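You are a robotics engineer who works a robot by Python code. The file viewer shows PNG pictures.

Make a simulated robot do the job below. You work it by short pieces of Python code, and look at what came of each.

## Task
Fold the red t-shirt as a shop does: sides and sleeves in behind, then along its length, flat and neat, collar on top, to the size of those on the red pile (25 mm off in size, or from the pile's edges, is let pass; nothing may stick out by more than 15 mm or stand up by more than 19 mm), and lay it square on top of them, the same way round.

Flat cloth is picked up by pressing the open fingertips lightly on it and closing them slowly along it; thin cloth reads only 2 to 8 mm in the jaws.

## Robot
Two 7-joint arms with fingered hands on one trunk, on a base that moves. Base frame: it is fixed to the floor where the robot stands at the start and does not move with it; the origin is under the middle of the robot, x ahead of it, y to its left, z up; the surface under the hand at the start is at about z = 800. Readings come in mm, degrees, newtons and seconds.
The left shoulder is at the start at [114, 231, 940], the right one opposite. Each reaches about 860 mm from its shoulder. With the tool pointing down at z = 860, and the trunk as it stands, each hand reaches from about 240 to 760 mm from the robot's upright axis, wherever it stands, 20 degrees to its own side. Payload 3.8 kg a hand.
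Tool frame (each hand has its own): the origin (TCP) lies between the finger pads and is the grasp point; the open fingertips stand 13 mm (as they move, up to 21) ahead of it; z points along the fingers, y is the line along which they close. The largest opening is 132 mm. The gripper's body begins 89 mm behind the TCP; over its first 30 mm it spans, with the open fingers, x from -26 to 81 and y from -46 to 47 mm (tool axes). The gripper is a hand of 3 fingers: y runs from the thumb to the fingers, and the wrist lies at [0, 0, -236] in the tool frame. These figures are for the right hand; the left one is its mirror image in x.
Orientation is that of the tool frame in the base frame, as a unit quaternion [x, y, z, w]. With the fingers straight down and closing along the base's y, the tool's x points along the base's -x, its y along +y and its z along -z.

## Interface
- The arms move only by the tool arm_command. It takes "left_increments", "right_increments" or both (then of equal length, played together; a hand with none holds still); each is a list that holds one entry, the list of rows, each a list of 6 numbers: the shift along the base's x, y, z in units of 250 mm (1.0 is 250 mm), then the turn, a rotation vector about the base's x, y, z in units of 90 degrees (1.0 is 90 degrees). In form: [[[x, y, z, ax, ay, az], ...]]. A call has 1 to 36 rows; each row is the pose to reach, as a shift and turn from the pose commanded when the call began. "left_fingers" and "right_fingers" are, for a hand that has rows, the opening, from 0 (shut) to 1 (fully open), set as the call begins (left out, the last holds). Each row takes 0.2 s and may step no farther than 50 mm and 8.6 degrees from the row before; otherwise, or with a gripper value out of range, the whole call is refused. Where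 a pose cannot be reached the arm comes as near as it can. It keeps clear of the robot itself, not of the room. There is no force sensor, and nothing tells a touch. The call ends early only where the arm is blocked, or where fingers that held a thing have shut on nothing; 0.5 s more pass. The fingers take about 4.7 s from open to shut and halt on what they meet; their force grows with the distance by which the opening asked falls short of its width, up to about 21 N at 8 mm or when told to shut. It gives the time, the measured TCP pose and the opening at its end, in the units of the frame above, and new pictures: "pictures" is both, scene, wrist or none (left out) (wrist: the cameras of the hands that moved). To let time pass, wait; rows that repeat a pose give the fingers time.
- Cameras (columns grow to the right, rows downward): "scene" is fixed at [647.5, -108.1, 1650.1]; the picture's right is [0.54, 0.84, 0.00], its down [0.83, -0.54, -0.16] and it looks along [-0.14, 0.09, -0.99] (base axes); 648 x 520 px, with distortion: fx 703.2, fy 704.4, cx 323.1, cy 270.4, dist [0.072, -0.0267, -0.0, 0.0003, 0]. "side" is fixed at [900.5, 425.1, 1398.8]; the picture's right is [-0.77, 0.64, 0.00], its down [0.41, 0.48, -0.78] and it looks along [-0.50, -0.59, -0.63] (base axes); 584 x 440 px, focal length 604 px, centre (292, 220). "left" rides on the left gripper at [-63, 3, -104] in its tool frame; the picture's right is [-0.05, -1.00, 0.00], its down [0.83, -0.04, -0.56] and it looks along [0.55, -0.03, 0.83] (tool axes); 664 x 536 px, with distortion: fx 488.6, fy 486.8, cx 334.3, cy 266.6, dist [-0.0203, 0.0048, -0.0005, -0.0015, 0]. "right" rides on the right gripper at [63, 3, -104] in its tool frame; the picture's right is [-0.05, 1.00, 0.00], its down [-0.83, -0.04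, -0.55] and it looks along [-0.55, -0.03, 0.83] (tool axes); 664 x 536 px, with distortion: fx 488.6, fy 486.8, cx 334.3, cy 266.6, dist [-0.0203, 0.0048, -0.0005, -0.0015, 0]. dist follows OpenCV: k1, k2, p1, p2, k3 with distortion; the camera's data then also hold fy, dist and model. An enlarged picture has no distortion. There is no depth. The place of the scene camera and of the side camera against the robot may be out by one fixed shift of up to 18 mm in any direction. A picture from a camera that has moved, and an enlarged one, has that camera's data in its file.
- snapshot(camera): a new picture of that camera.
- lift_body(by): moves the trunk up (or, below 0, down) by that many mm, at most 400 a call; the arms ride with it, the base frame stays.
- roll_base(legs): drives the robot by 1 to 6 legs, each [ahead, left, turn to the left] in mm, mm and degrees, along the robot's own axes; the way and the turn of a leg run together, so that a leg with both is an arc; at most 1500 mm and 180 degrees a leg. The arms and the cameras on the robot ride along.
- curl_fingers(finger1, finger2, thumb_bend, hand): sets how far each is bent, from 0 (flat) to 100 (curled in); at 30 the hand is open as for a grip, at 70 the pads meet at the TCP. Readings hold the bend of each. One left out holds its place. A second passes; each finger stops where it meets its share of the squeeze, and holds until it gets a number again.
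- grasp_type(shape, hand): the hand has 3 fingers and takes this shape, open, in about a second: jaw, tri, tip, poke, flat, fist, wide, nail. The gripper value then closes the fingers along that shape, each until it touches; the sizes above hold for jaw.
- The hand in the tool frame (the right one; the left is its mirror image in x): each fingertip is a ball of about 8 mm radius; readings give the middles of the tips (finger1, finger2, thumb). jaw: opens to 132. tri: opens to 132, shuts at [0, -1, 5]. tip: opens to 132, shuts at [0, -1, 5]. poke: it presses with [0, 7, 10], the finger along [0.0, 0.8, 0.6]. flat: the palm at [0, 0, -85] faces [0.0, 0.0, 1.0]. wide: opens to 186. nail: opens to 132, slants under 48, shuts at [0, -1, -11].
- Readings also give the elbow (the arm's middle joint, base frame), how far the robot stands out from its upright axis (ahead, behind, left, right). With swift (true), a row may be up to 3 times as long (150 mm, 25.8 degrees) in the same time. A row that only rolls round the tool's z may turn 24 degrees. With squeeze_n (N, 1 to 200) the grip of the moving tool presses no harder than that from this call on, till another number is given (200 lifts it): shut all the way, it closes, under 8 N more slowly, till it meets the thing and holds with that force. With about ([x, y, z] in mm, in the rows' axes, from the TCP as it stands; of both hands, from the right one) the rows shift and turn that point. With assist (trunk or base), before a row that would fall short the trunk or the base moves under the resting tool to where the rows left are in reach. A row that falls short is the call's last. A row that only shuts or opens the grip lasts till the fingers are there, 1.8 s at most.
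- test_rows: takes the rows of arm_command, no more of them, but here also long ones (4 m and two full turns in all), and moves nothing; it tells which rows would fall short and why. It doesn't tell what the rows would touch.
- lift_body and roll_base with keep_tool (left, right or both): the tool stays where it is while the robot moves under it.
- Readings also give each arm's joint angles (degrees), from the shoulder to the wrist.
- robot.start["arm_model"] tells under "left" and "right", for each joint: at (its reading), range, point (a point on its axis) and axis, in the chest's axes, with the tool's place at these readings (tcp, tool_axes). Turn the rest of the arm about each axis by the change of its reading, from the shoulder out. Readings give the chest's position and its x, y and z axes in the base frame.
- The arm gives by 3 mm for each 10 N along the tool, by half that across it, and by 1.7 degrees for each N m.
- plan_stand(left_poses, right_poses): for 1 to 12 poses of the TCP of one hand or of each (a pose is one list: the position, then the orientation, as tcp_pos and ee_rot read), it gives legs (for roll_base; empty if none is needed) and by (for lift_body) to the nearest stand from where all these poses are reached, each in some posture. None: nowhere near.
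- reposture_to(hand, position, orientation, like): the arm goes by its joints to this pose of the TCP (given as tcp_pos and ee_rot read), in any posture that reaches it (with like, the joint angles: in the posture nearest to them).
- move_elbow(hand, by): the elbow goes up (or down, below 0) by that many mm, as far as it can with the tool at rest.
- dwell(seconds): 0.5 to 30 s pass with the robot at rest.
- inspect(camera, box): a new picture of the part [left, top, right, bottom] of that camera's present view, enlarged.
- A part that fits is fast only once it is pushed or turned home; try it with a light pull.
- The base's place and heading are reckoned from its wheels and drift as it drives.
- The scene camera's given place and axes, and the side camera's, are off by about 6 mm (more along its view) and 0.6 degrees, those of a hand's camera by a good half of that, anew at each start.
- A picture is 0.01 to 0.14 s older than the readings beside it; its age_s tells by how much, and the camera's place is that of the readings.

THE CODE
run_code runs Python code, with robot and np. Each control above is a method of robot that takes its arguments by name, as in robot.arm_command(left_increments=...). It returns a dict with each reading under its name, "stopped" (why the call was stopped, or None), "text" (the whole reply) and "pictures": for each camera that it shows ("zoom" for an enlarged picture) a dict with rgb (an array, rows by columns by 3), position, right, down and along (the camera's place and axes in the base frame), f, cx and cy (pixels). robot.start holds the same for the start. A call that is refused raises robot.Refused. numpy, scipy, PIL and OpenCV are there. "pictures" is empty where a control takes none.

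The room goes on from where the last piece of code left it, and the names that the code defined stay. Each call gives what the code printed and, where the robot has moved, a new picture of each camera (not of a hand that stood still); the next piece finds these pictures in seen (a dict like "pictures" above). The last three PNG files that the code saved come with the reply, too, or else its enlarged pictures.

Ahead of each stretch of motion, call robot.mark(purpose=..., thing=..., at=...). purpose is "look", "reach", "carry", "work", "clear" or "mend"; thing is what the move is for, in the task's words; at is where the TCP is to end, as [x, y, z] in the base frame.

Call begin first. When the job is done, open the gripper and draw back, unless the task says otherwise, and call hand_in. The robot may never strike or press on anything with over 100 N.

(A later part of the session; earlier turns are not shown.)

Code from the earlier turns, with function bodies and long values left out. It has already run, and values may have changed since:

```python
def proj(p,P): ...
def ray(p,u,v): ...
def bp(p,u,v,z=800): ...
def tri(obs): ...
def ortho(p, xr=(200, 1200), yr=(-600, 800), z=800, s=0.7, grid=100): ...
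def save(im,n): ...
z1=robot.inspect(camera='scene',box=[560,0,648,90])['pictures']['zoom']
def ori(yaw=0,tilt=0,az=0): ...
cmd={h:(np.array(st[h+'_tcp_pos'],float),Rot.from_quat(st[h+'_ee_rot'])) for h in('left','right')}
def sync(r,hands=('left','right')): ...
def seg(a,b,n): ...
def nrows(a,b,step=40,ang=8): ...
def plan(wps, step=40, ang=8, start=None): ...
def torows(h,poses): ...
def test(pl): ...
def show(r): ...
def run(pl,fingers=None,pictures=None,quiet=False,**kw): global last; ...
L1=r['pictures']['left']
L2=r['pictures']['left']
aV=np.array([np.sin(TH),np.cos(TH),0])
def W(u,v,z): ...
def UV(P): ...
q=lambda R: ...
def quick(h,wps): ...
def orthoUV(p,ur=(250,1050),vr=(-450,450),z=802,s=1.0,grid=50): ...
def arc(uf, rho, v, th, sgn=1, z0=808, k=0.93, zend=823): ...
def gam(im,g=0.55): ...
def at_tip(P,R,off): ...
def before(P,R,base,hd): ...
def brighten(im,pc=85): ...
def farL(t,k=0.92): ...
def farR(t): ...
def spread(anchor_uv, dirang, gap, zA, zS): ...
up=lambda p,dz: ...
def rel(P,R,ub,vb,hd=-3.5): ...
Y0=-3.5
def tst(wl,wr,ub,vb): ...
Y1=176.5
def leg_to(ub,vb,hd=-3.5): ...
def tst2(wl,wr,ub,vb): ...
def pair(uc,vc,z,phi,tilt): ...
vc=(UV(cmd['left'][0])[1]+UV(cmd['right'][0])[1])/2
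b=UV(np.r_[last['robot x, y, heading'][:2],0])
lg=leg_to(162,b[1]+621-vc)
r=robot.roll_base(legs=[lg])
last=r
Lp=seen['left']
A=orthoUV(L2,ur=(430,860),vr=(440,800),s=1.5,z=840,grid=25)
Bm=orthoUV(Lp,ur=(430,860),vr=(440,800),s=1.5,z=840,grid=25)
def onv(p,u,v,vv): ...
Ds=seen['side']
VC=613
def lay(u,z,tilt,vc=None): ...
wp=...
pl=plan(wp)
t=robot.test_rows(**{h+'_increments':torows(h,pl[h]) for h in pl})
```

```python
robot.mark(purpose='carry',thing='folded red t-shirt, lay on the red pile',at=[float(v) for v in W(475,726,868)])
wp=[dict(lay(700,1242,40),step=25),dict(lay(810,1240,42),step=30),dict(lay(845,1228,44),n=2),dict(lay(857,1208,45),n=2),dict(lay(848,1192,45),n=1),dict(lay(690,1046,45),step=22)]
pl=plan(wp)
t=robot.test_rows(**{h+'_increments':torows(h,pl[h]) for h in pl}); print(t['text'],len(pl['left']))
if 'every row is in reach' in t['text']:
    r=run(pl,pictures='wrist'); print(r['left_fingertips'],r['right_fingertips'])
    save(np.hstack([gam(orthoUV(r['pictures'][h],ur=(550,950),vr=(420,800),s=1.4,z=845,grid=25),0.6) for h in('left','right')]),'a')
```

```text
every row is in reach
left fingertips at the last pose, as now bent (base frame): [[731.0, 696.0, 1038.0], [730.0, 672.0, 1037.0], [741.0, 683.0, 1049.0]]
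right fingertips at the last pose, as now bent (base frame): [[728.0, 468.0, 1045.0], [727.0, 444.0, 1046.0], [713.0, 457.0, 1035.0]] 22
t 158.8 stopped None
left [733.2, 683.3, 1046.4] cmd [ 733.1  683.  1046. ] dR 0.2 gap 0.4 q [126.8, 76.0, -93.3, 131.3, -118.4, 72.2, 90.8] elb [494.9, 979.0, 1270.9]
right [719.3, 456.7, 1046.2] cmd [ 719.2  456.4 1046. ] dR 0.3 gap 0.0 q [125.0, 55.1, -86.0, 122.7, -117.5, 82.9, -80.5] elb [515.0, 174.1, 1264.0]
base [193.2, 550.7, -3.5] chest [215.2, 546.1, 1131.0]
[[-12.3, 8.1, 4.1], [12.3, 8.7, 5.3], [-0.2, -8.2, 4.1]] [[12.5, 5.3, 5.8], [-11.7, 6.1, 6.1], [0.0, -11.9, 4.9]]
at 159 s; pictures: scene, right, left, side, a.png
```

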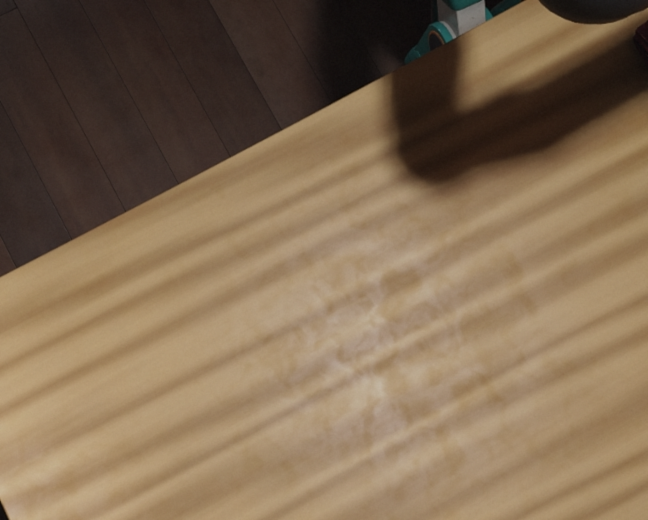

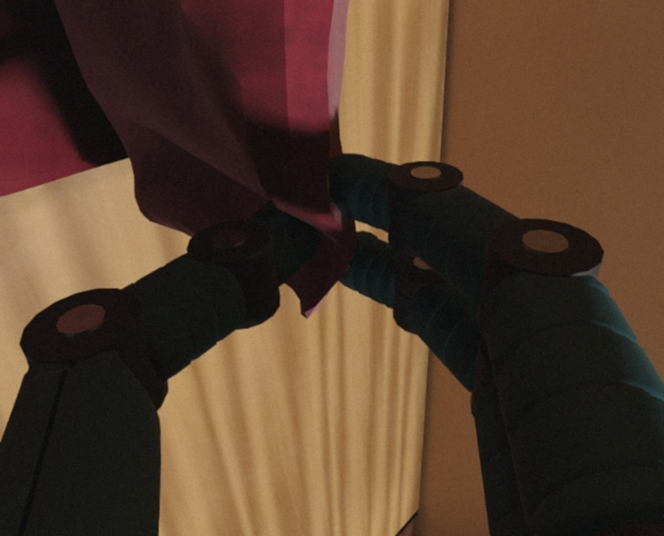

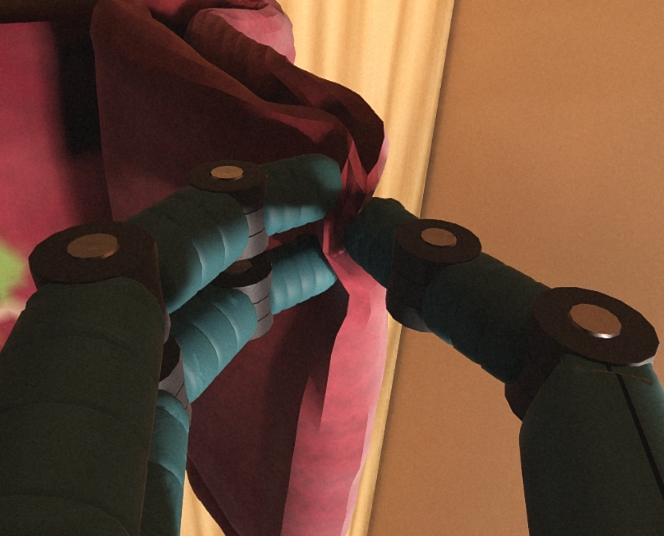

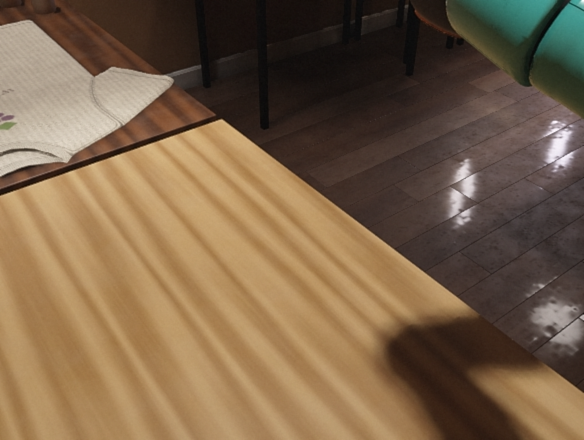

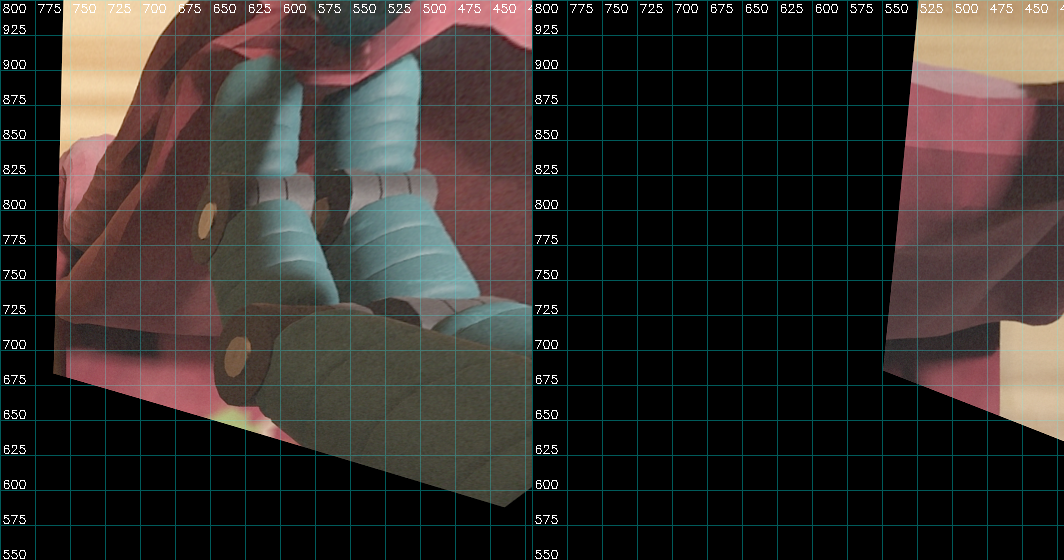

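```python
r=robot.roll_base(legs=[[-150,0,0]],keep_tool='both'); last=r; show(r); sync(r); print(UV(cmd['left'][0]),UV(cmd['right'][0]))
VC=611
wp=[dict(lay(520,898,48),step=22),dict(lay(497,882,50),n=2)]
pl=plan(wp)
t=robot.test_rows(**{h+'_increments':torows(h,plan(wp+[dict(lay(465,868,52),n=2)])[h]) for h in pl}); print(t['text'],len(pl['left']))
if 'every row is in reach' in t['text']:
    r=run(pl,pictures='wrist'); print(r['left_fingertips'],r['right_fingertips'])
    save(np.hstack([gam(orthoUV(r['pictures'][h],ur=(420,900),vr=(420,800),s=1.3,z=850,grid=25),0.6) for h in('left','right')]),'a')
    save(gam(robot.inspect(camera='scene',box=[560,0,648,90])['pictures']['zoom']['rgb'],0.5),'b')
```

```text
t 162.6 stopped None
left [732.1, 684.0, 1046.4] cmd [ 733.1  683.  1046. ] dR 0.2 gap 0.4 q [121.2, 63.1, -93.9, 96.8, -114.4, 59.6, 71.4] elb [390.9, 934.0, 1251.9]
right [718.8, 456.6, 1046.0] cmd [ 719.2  456.4 1046. ] dR 0.2 gap 0.0 q [119.8, 46.9, -87.1, 88.9, -117.5, 68.8, -103.1] elb [390.1, 215.9, 1236.0]
base [42.0, 556.9, -3.2] chest [63.2, 554.5, 1133.5]
[ 689.   727.4 1046.4] [ 689.6  499.6 1046. ]
every row is in reach
left fingertips at the last pose, as now bent (base frame): [[507.0, 706.0, 859.0], [507.0, 682.0, 859.0], [517.0, 694.0, 872.0]]
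right fingertips at the last pose, as now bent (base frame): [[503.0, 480.0, 868.0], [503.0, 456.0, 869.0], [491.0, 468.0, 856.0]] 13
t 166.0 stopped None
left [540.6, 692.6, 882.5] cmd [540.3 692.8 882. ] dR 0.3 gap 0.4 q [100.9, 65.6, -101.6, 139.1, -158.8, 81.2, 113.5] elb [387.9, 972.9, 1162.1]
right [526.6, 466.1, 882.2] cmd [526.4 466.2 882. ] dR 0.2 gap 0.0 q [104.6, 44.3, -97.8, 129.9, -150.1, 91.4, -61.3] elb [399.0, 205.1, 1146.0]
base [42.1, 556.9, -3.2] chest [64.2, 554.4, 1133.3]
[[-12.3, 8.1, 4.1], [12.3, 8.7, 5.3], [-0.2, -8.2, 4.1]] [[12.5, 5.3, 5.8], [-11.8, 6.8, 6.0], [0.6, -10.8, 4.2]]
at 167 s; pictures: scene, right, left, side, a.png, b.png
```

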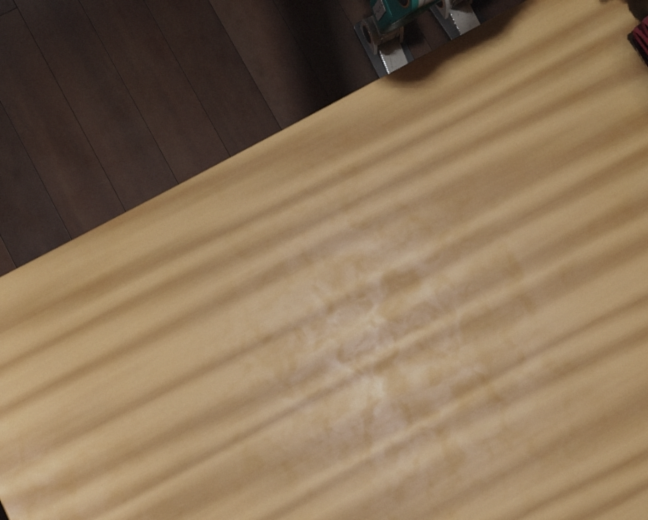

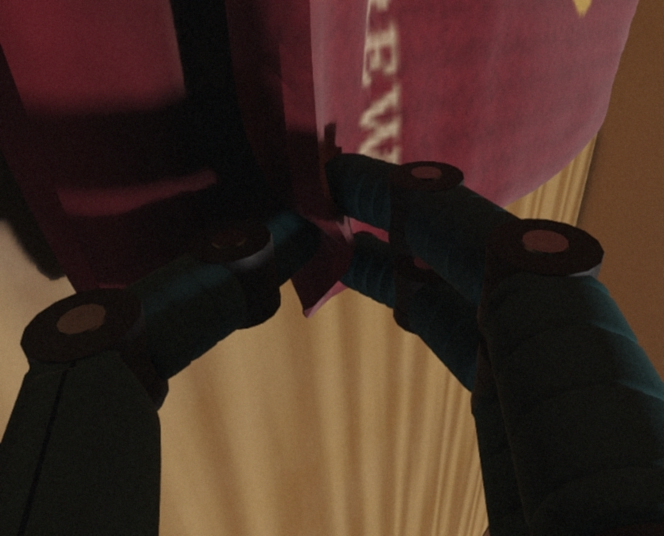

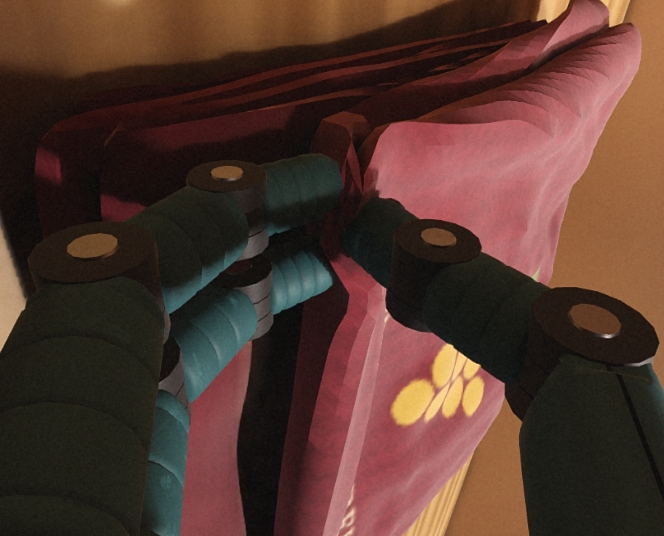

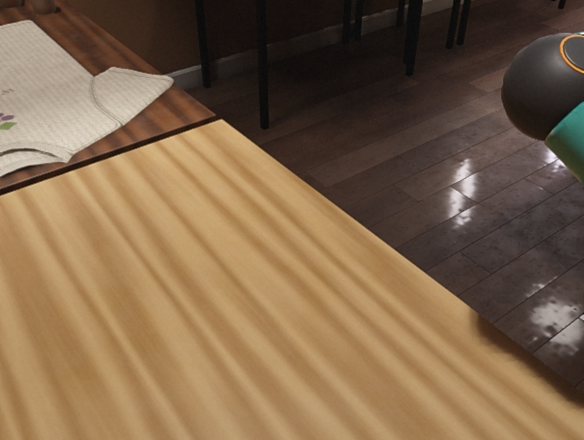

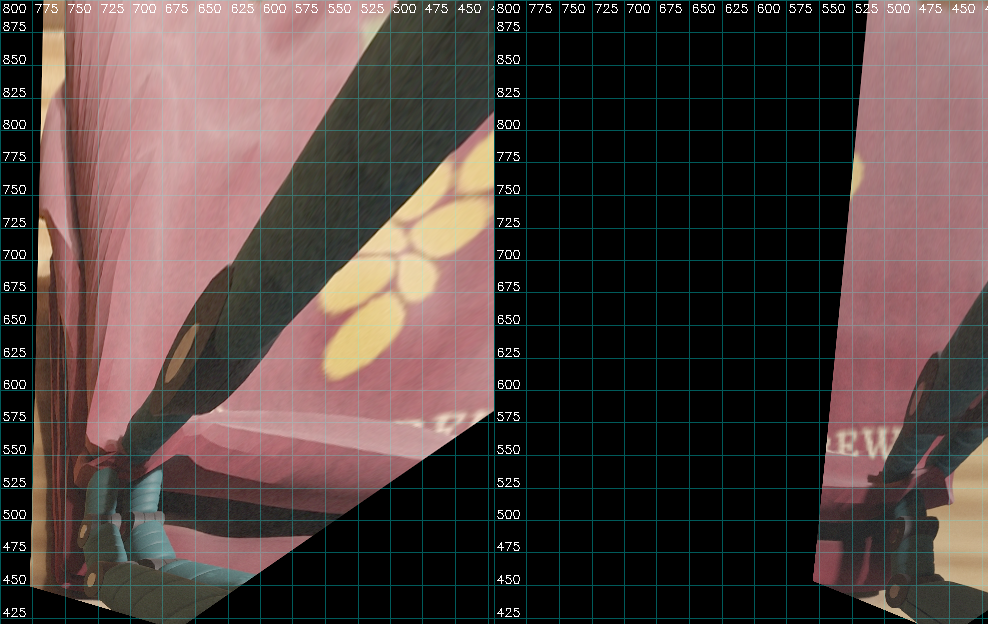

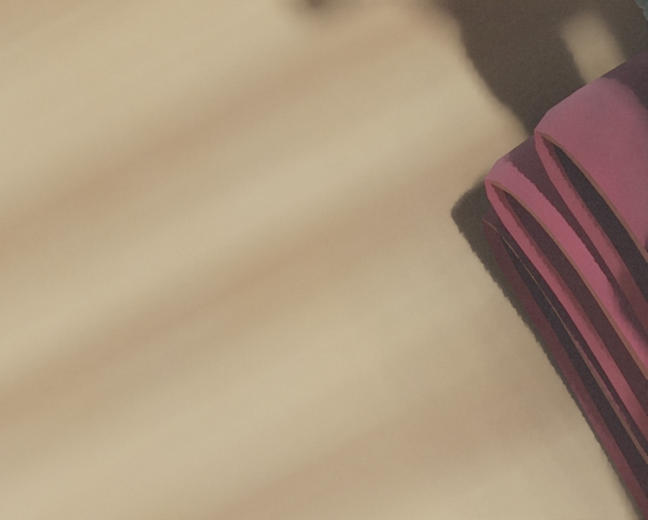

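```python
Lp=r['pictures']['left'];Rp=r['pictures']['right']
print(UV(Lp['position']),UV(Rp['position']))
for z in (830,838):
    print(z,'L top near edge',UV(bp(Lp,103,160,z)),UV(bp(Lp,102,215,z)),'left edge',UV(bp(Lp,130,125,z)),UV(bp(Lp,300,100,z)))
    print(z,'R',UV(bp(Rp,3,65,z)),UV(bp(Rp,75,285,z)))
for z in (812,820): print(z,'L lower',UV(bp(Lp,36,170,z)),UV(bp(Lp,38,225,z)),UV(bp(Lp,60,122,z)))
for z in (832,840): print('scene corner',z,UV(bp(z1,556,140,z)),UV(bp(z1,535+3,133,z)))
save(gam(Lp['rgb'],0.4),'a');save(gam(Rp['rgb'],0.4),'b')
```

```text
[416.6 787.7 945.6] [420.1 559.9 950.4]
830 L top near edge [469.4 739.7 830. ] [466.1 725.5 830. ] left edge [478.  746.7 830. ] [540.  742.7 830. ]
830 R [456.2 542.8 830. ] [452.4 489.3 830. ]
838 L top near edge [465.8 743.  838. ] [462.7 729.8 838. ] left edge [473.8 749.5 838. ] [531.5 745.8 838. ]
838 R [453.8 543.9 838. ] [450.3 494.  838. ]
812 L lower [459.7 734.2 812. ] [456.3 719.2 812. ] [468.6 745.  812. ]
820 L lower [457.1 737.4 820. ] [453.9 723.3 820. ] [465.5 747.6 820. ]
scene corner 832 [461.7 492.2 832. ] [458.5 489.8 832. ]
scene corner 840 [463.6 486.7 840. ] [460.4 484.3 840. ]
at 167 s; pictures: a.png, b.png
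```

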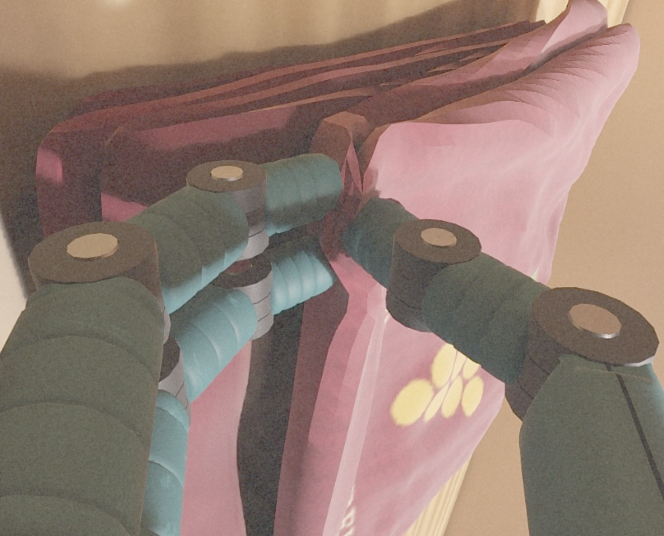

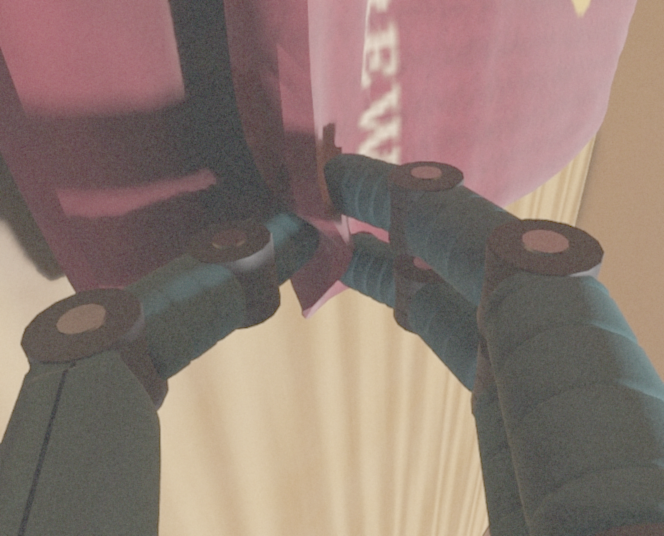

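```python
print(UV(cmd['left'][0]),UV(cmd['right'][0]))
VC=610
pl=plan([dict(lay(478,873,51),n=3),dict(lay(464,868,52),n=3)])
t=robot.test_rows(**{h+'_increments':torows(h,pl[h]) for h in pl}); print(t['text'])
if 'every row is in reach' in t['text']:
    r=run(pl,pictures='wrist'); print(r['left_fingertips'],r['right_fingertips'])
    save(gam(r['pictures']['left']['rgb'],0.45),'a');save(gam(r['pictures']['right']['rgb'],0.45),'b')
    save(gam(robot.inspect(camera='scene',box=[560,0,648,90])['pictures']['zoom']['rgb'],0.5),'c')
```

```text
[497.  724.5 882. ] [497.  497.5 882. ]
every row is in reach
left fingertips at the last pose, as now bent (base frame): [[506.0, 705.0, 859.0], [506.0, 681.0, 859.0], [515.0, 693.0, 872.0]]
right fingertips at the last pose, as now bent (base frame): [[502.0, 479.0, 868.0], [502.0, 455.0, 870.0], [490.0, 467.0, 857.0]]
t 172.4 stopped None
left [507.7, 692.9, 867.9] cmd [507.3 693.8 868. ] dR 0.3 gap 0.4 q [134.1, 37.8, -146.7, 142.2, -163.9, 77.0, 160.3] elb [418.1, 803.1, 1279.9]
right [494.0, 467.3, 867.7] cmd [493.4 467.2 868. ] dR 0.3 gap 0.0 q [102.4, 40.5, -101.5, 134.0, -155.3, 98.7, -55.6] elb [404.0, 220.0, 1126.9]
base [42.0, 556.9, -3.2] chest [63.8, 554.7, 1134.0]
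[[-12.3, 8.1, 4.1], [12.3, 8.7, 5.3], [-0.2, -8.2, 4.1]] [[12.7, 4.4, 6.8], [-11.8, 6.8, 6.0], [0.6, -10.8, 4.2]]
at 173 s; pictures: scene, right, left, side, a.png, b.png, c.png
```

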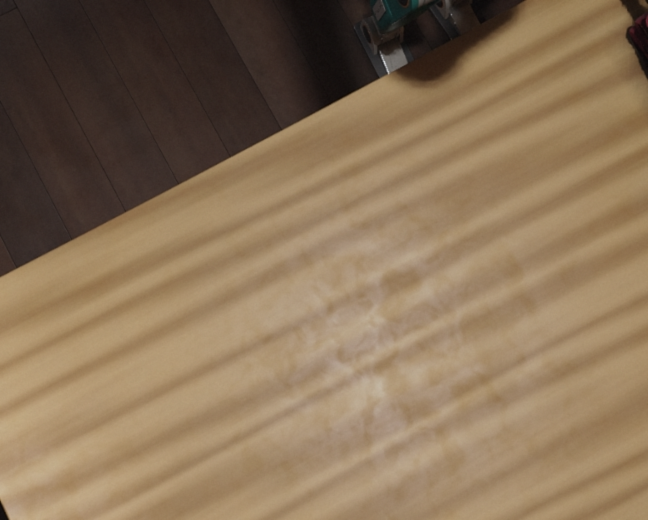

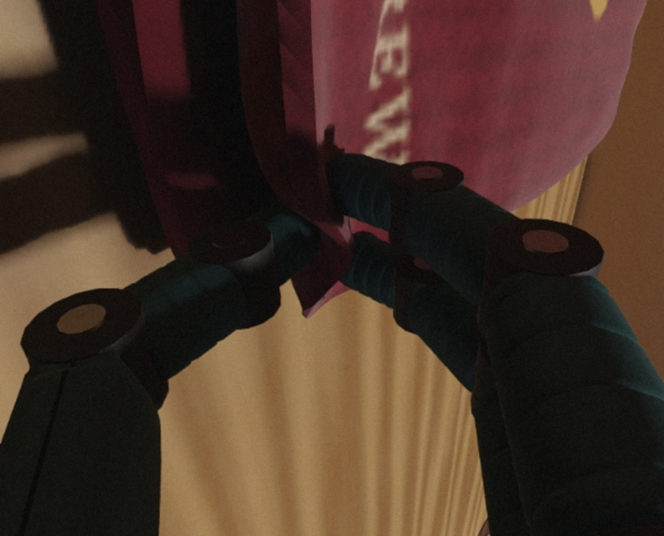

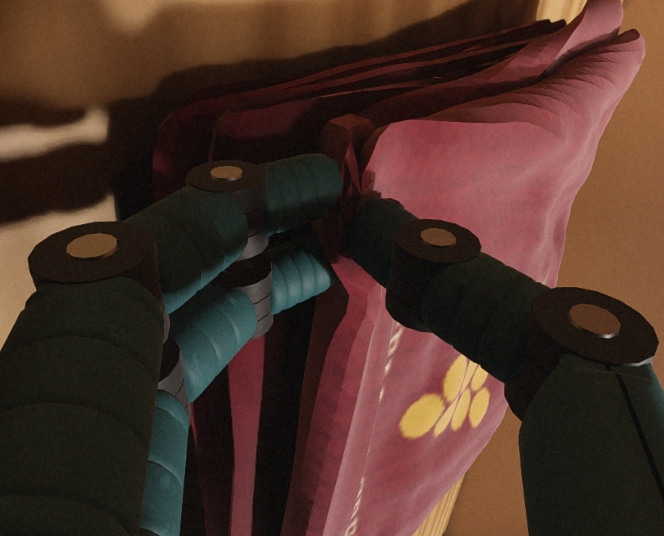

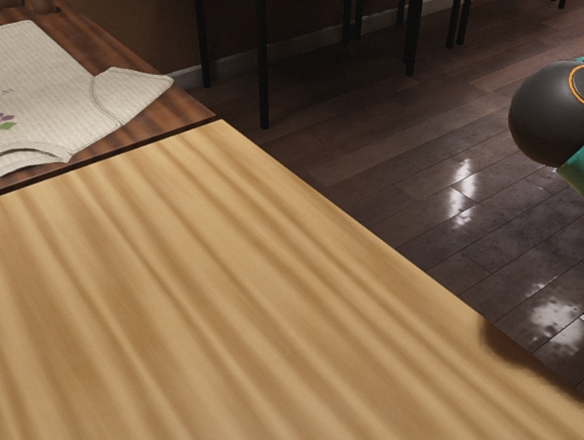

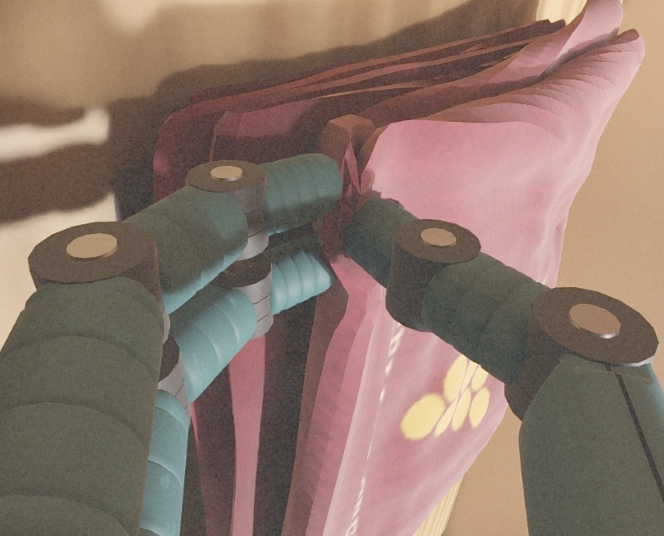

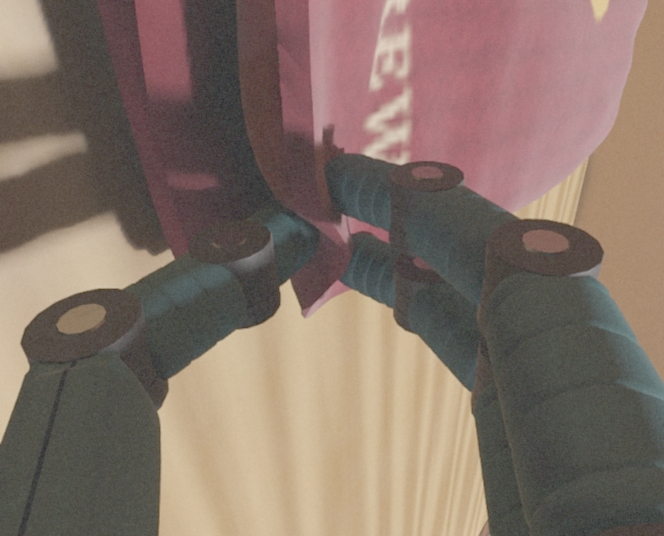

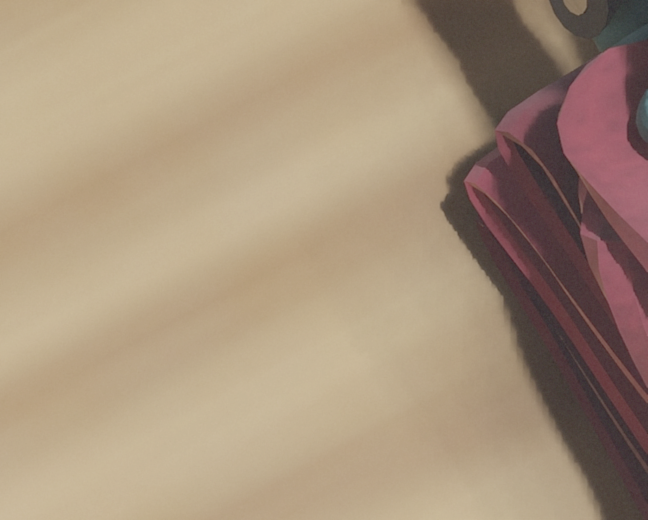

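```python
Lp=r['pictures']['left'];Rp=r['pictures']['right']
print(UV(Lp['position']),UV(Rp['position']))
for z in (830,838):
    print(z,'L top near edge',UV(bp(Lp,211,150,z)),UV(bp(Lp,232,480,z)),'left edge',UV(bp(Lp,235,112,z)),UV(bp(Lp,330,97,z)))
    print(z,'R top near edge',UV(bp(Rp,135,5,z)),UV(bp(Rp,150,150,z)))
for z in (812,820): print(z,'L lower',UV(bp(Lp,153,160,z)),UV(bp(Lp,195,480,z)),'left',UV(bp(Lp,185,105,z)),UV(bp(Lp,480,35,z)),'R lower',UV(bp(Rp,97,5,z)),UV(bp(Rp,172,250,z)))
print('packet L corner',UV(bp(Lp,335,120,862)),'nose L',UV(bp(Lp,283,530,856)),'nose R',UV(bp(Rp,240,10,856)),'R corner',UV(bp(Rp,305,315,866)))
for z in (832,840): print('scene corner',z,UV(bp(z1,556,140,z)),UV(bp(z1,500,133,z)))
print('scene lower',UV(bp(z1,503,180,818)),UV(bp(z1,466,180,818)),'packet corner',UV(bp(z1,560,130,862)))
```

```text
[382.3 786.4 928.4] [384.9 559.1 932.7]
830 L top near edge [459.5 739.6 830. ] [455.4 597.9 830. ] left edge [468.4 747.7 830. ] [508.3 744.8 830. ]
830 R top near edge [448.7 550.1 830. ] [443.4 520.5 830. ]
838 L top near edge [453.3 743.4 838. ] [449.4 613.3 838. ] left edge [461.4 750.9 838. ] [498.1 748.2 838. ]
838 R top near edge [443.7 550.8 838. ] [438.9 523.5 838. ]
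812 L lower [453.6 733.3 812. ] [449.3 586.8 812. ] left [466.1 746.1 812. ] [661.8 748.8 812. ] R lower [450.3 549.6 812. ] [452.  482.2 812. ]
820 L lower [448.7 737.  820. ] [444.7 600.5 820. ] left [460.3 748.9 820. ] [642.6 751.4 820. ] R lower [445.9 550.3 820. ] [447.6 487.3 820. ]
packet L corner [469.6 752.9 862. ] nose L [458.4 585.5 856. ] nose R [453.8 549.2 856. ] R corner [452.1 481.7 866. ]
scene corner 832 [461.7 492.2 832. ] [454.5 482.7 832. ]
scene corner 840 [463.6 486.7 840. ] [456.4 477.3 840. ]
scene lower [460.6 486.7 818. ] [456.6 479.7 818. ] packet corner [467.3 473.6 862. ]
at 173 s; pictures: none, as the robot has not moved
```

```python
robot.mark(purpose='clear',thing='folded red t-shirt, let go on the pile',at=[float(v) for v in W(425,723,960)])
pl=plan([dict(lay(461,868,51),n=3),dict(lay(440,871,44),n=4),dict(lay(420,885,35),n=3),dict(lay(425,960,24),n=3)])
t=robot.test_rows(**{h+'_increments':torows(h,pl[h]) for h in pl}); print(t['text'])
if 'every row is in reach' in t['text']:
    r=run(pl,fingers={'left':24/132,'right':24/132},pictures='wrist')
    save(gam(r['pictures']['left']['rgb'],0.55),'a');save(gam(r['pictures']['right']['rgb'],0.55),'b')
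    save(gam(robot.inspect(camera='scene',box=[560,0,648,90])['pictures']['zoom']['rgb'],0.5),'c')
```

```text
left hand would fall short: row 6, 7, 8, 9, 10, 11, 12 (row 6: joint 3, 4 at its end (1 is at the shoulder); short by 6.0 mm and 2.0 degrees; another posture of the arm reaches the last pose; with assist the robot looks for a place from which the rows are in reach)
left fingertips at the last pose, as now bent (base frame): [[464.0, 708.0, 953.0], [462.0, 684.0, 952.0], [477.0, 695.0, 960.0]]
right fingertips at the last pose, as now bent (base frame): [[463.0, 481.0, 955.0], [463.0, 457.0, 957.0], [446.0, 470.0, 952.0]]
at 174 s; pictures: scene, side
```

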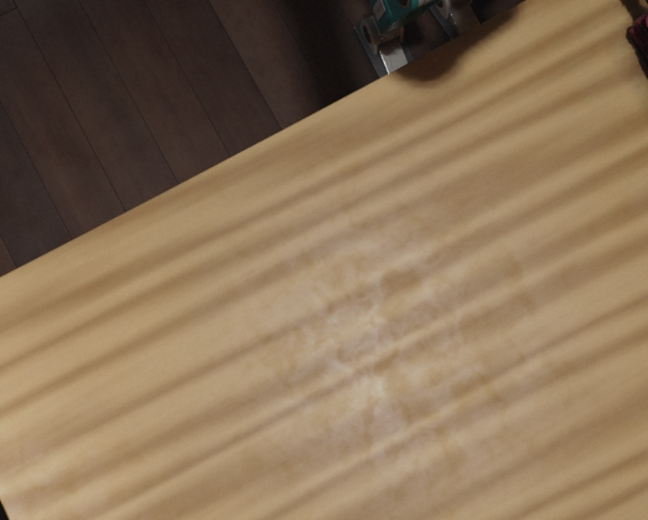

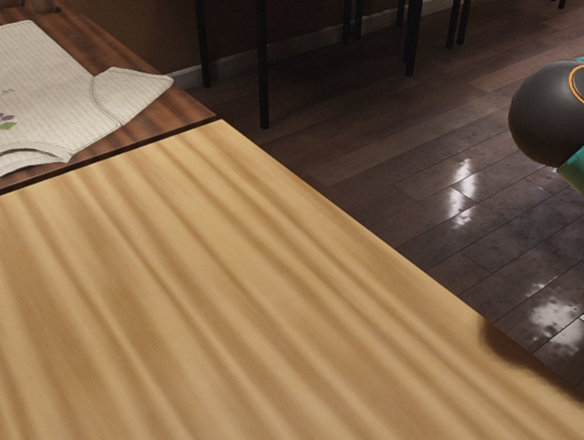

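```python
pl=plan([dict(lay(462,868,50),n=3),dict(lay(441,873,35),n=4),dict(lay(420,887,22),n=3),dict(lay(428,960,12),n=3)])
t=robot.test_rows(**{h+'_increments':torows(h,pl[h]) for h in pl}); print(t['text'])
if 'every row is in reach' in t['text']:
    r=run(pl,fingers={'left':24/132,'right':24/132},pictures='wrist')
    save(gam(r['pictures']['left']['rgb'],0.55),'a');save(gam(r['pictures']['right']['rgb'],0.55),'b')
    save(gam(robot.inspect(camera='scene',box=[560,0,648,90])['pictures']['zoom']['rgb'],0.5),'c')
```

```text
every row is in reach
left fingertips at the last pose, as now bent (base frame): [[465.0, 708.0, 954.0], [464.0, 684.0, 953.0], [480.0, 695.0, 958.0]]
right fingertips at the last pose, as now bent (base frame): [[465.0, 481.0, 954.0], [465.0, 457.0, 955.0], [448.0, 470.0, 954.0]]
t 179.4 stopped None
left [471.8, 695.1, 960.4] cmd [471.4 696.  960. ] dR 0.1 gap 25.2 q [144.7, 69.3, -120.9, 129.9, -82.9, 57.5, 80.7] elb [335.9, 949.1, 1330.0]
right [457.8, 469.2, 959.7] cmd [457.5 469.4 960. ] dR 0.3 gap 24.1 q [114.1, 53.5, -78.4, 122.2, -90.8, 84.5, -86.0] elb [378.0, 176.0, 1217.1]
base [42.0, 556.8, -3.2] chest [63.8, 553.9, 1133.3]
at 179 s; pictures: scene, right, left, side, a.png, b.png, c.png
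```

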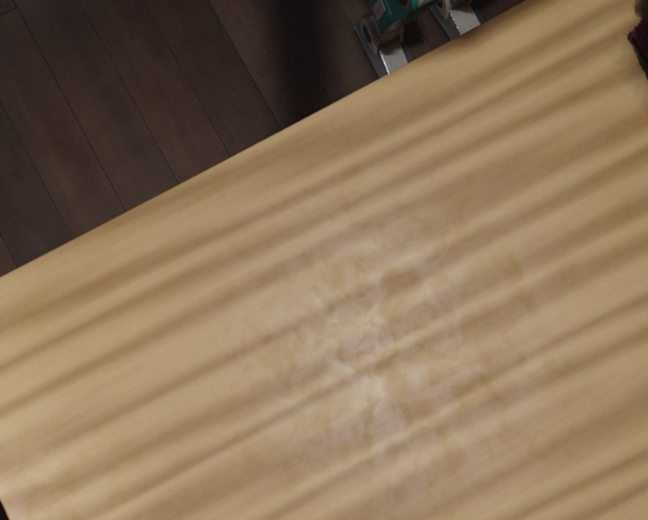

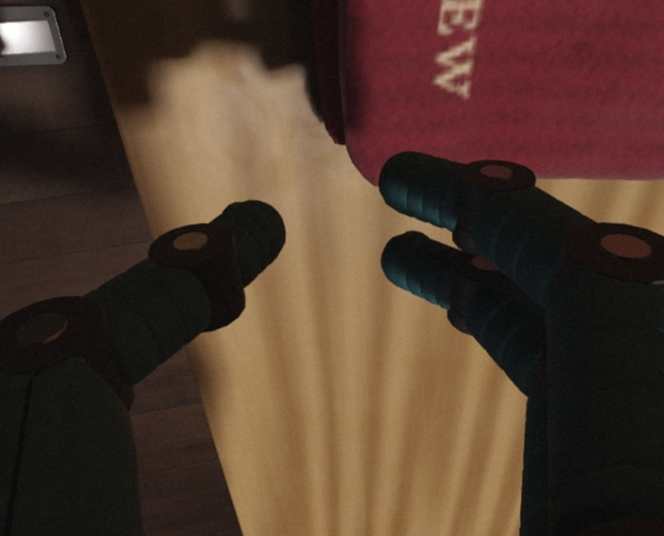

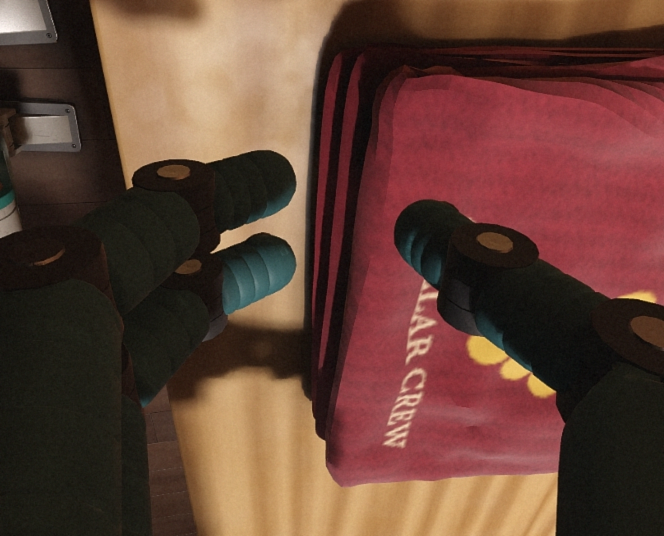

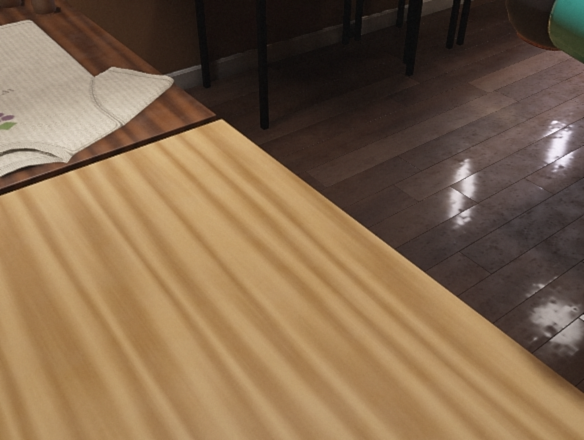

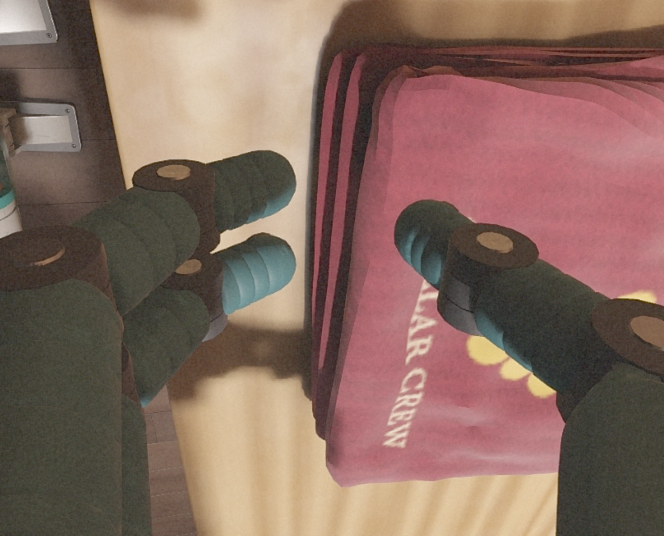

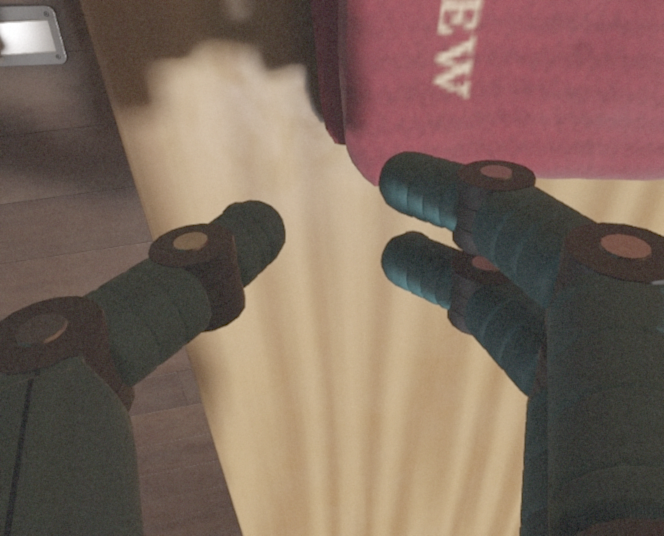

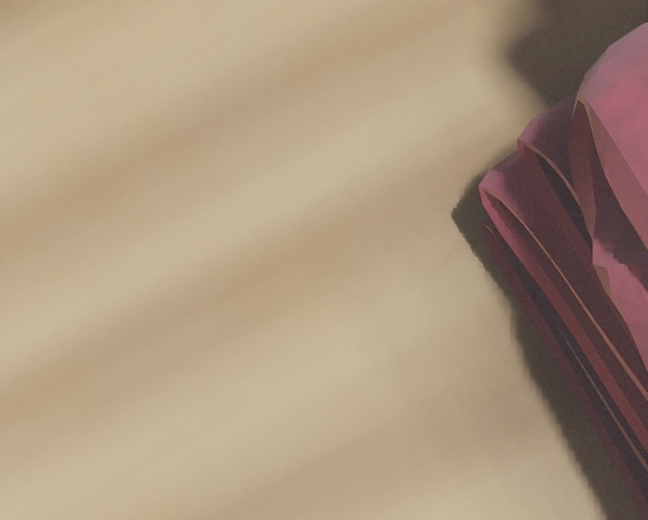

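```python
robot.mark(purpose='look',thing='folded red t-shirt on the red pile',at=[float(v) for v in W(615,615,1150)])
pl=plan([{'left':(W(615,615,1150),ori(-3.5,42,-3.5))}])
t=robot.test_rows(left_increments=torows('left',pl['left'])); print(t['text'])
if 'every row is in reach' in t['text']:
    r=run(pl,fingers={'left':1},pictures='wrist')
    L3=r['pictures']['left']
    save(gam(orthoUV(L3,ur=(410,870),vr=(420,800),s=2,z=862,grid=25),0.7),'a')
```

```text
every row is in reach
left fingertips at the last pose, as now bent (base frame): [[665.0, 595.0, 1154.0], [647.0, 596.0, 1138.0], [653.0, 555.0, 1147.0]]
t 182.1 stopped None
left [651.7, 575.8, 1149.9] cmd [ 651.4  576.3 1150. ] dR 0.4 gap 132.1 q [150.2, 50.7, -109.1, 96.5, -90.1, 62.9, -12.9] elb [353.9, 845.0, 1370.1]
right [458.0, 469.3, 959.6] cmd [457.5 469.4 960. ] dR 0.2 gap 24.1 q [114.1, 53.5, -78.5, 122.3, -90.9, 84.5, -85.8] elb [377.8, 175.8, 1217.8]
base [42.0, 556.9, -3.2] chest [64.2, 554.2, 1133.2]
at 182 s; pictures: scene, left, side, a.png
```

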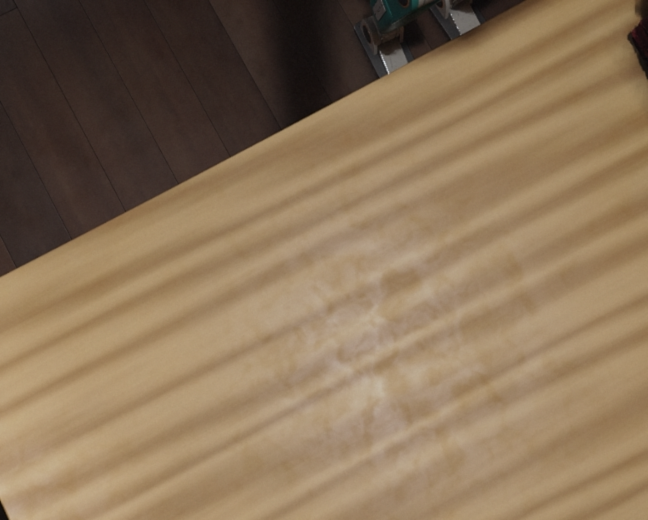

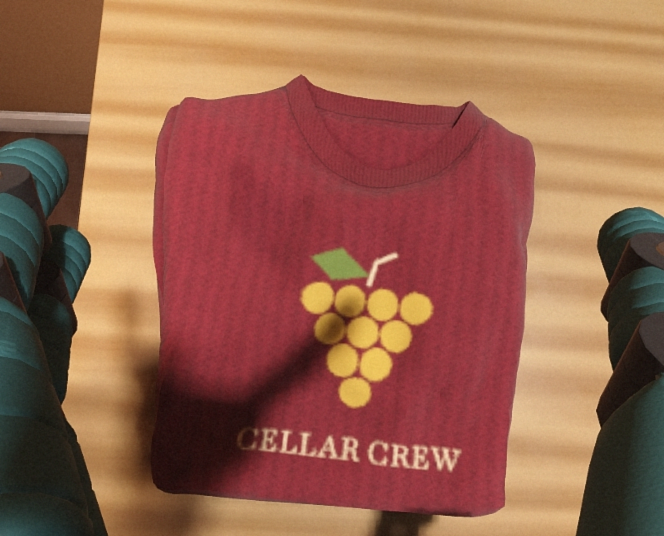

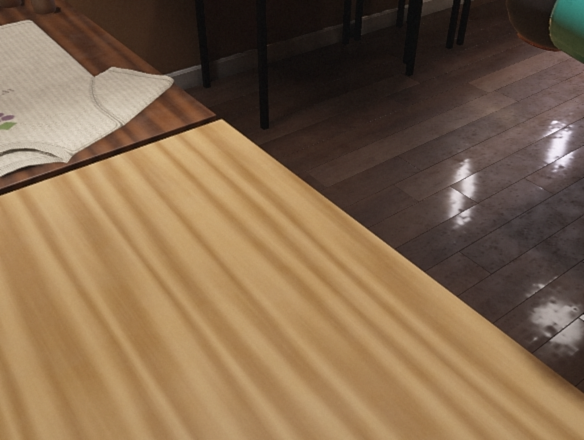

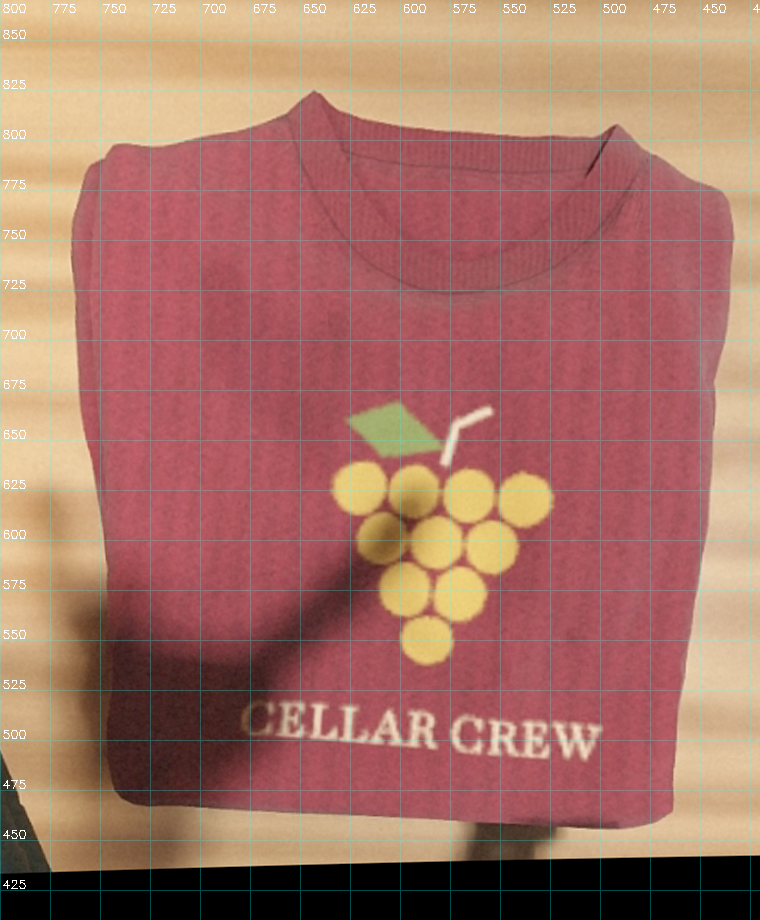

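```python
a=robot.inspect(camera='left',box=[120,70,330,330])['pictures']['zoom']
b=robot.inspect(camera='left',box=[400,80,600,340])['pictures']['zoom']
save(gam(a['rgb'],0.5),'a');save(gam(b['rgb'],0.5),'b')
print(UV(L3['position']))
Lq=seen['left']
print('bottom grape',[ (UV(X),np.round(e,1)) for X,e in [tri([(L3,355,392),(Lp,421,416)])]])
X,e=tri([(L3,185,98),(Lp,637,30)]);print('left shoulder',UV(X),e)
X,e=tri([(L3,172,108),(Lp,612,1)]);print('left hem corner',UV(X),e)
X,e=tri([(L3,531,142),(Rp,610,120)]);print('right shoulder?',UV(X),e)
```

```text
[ 594.4  617.3 1268.1]
bottom grape [(array([549.3, 585.5, 869.2]), array([2., 2.]))]
left shoulder [796.3 746.  865.7] [3.744185884649691, 3.7441858846498857]
left hem corner [796.1 762.4 844.7] [2.6593291800952454, 2.6593291800953547]
right shoulder? [767.4 443.4 872.7] [2.1649302537962045, 2.1649302537961126]
at 182 s; pictures: a.png, b.png
```

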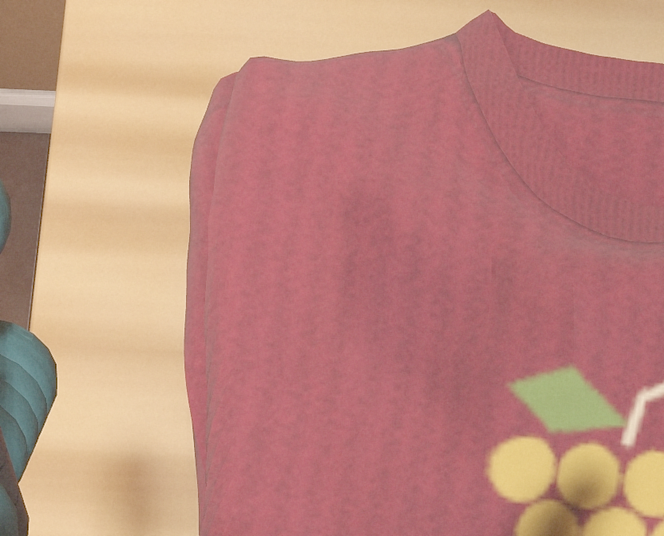

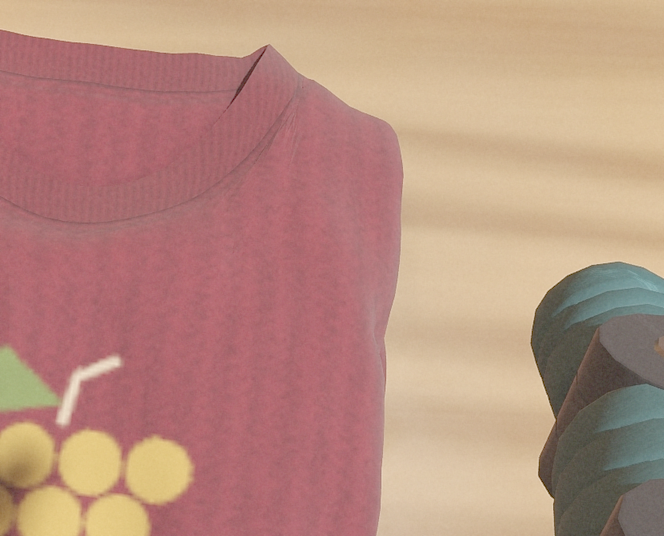

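```python
robot.mark(purpose='mend',thing='folded red t-shirt, spread collar end',at=[float(v) for v in W(745,400,925)])
UB,VB=190,605
pl=plan([{'left':rel(W(755,790,945),ori(Y0,25,-93.5),UB,VB),'right':rel(W(740,400,925),ori(Y1,40,86.5),UB,VB),'step':35}])
t=robot.test_rows(**{h+'_increments':torows(h,pl[h]) for h in pl}); print(t['text'])
if 'every row is in reach' in t['text']:
    r=run(pl,fingers={'left':70/132,'right':60/132},pictures='wrist')
    Lm=r['pictures']['left'];Rm=r['pictures']['right']
    lg=leg_to(UB,VB);print(lg)
    r=robot.roll_base(legs=[lg]); last=r; sync(r); show(r); print(UV(cmd['left'][0]),UV(cmd['right'][0]))
    save(gam(Rm['rgb'],0.55),'a');save(gam(Lm['rgb'],0.55),'b')
```

```text
every row is in reach
left fingertips at the last pose, as now bent (base frame): [[632.0, 774.0, 909.0], [608.0, 775.0, 909.0], [613.0, 640.0, 972.0]]
right fingertips at the last pose, as now bent (base frame): [[591.0, 309.0, 908.0], [567.0, 310.0, 908.0], [581.0, 340.0, 935.0]]
t 185.2 stopped None
left [617.5, 709.4, 944.6] cmd [616.4 710.1 945. ] dR 0.3 gap 70.3 q [114.9, 68.6, -100.6, 84.0, -49.2, 62.3, -62.9] elb [379.2, 967.9, 1226.1]
right [580.4, 321.3, 925.0] cmd [579.7 321.5 925. ] dR 0.4 gap 59.2 q [87.1, 73.2, -69.4, 83.7, -50.1, 65.8, -70.7] elb [296.1, 62.0, 1140.9]
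base [42.1, 556.8, -3.2] chest [64.1, 554.1, 1133.6]
[182.09211365160675, 46.19189683719277, -0.2999999999999998]
t 187.1 stopped None
left [804.1, 743.0, 944.0] cmd [804.1 743.  944. ] dR 0.0 gap 70.3 q [115.0, 68.7, -100.7, 84.1, -49.3, 62.2, -62.7] elb [567.1, 1003.0, 1226.1]
right [765.6, 354.6, 924.3] cmd [765.6 354.6 924.3] dR 0.0 gap 59.2 q [86.9, 73.6, -69.4, 84.4, -50.3, 65.1, -70.3] elb [477.9, 96.0, 1141.9]
base [226.4, 592.2, -3.9] chest [250.8, 590.7, 1133.4]
[757.2 790.7 944. ] [742.5 400.7 924.3]
at 187 s; pictures: scene, right, left, side, a.png, b.png
```

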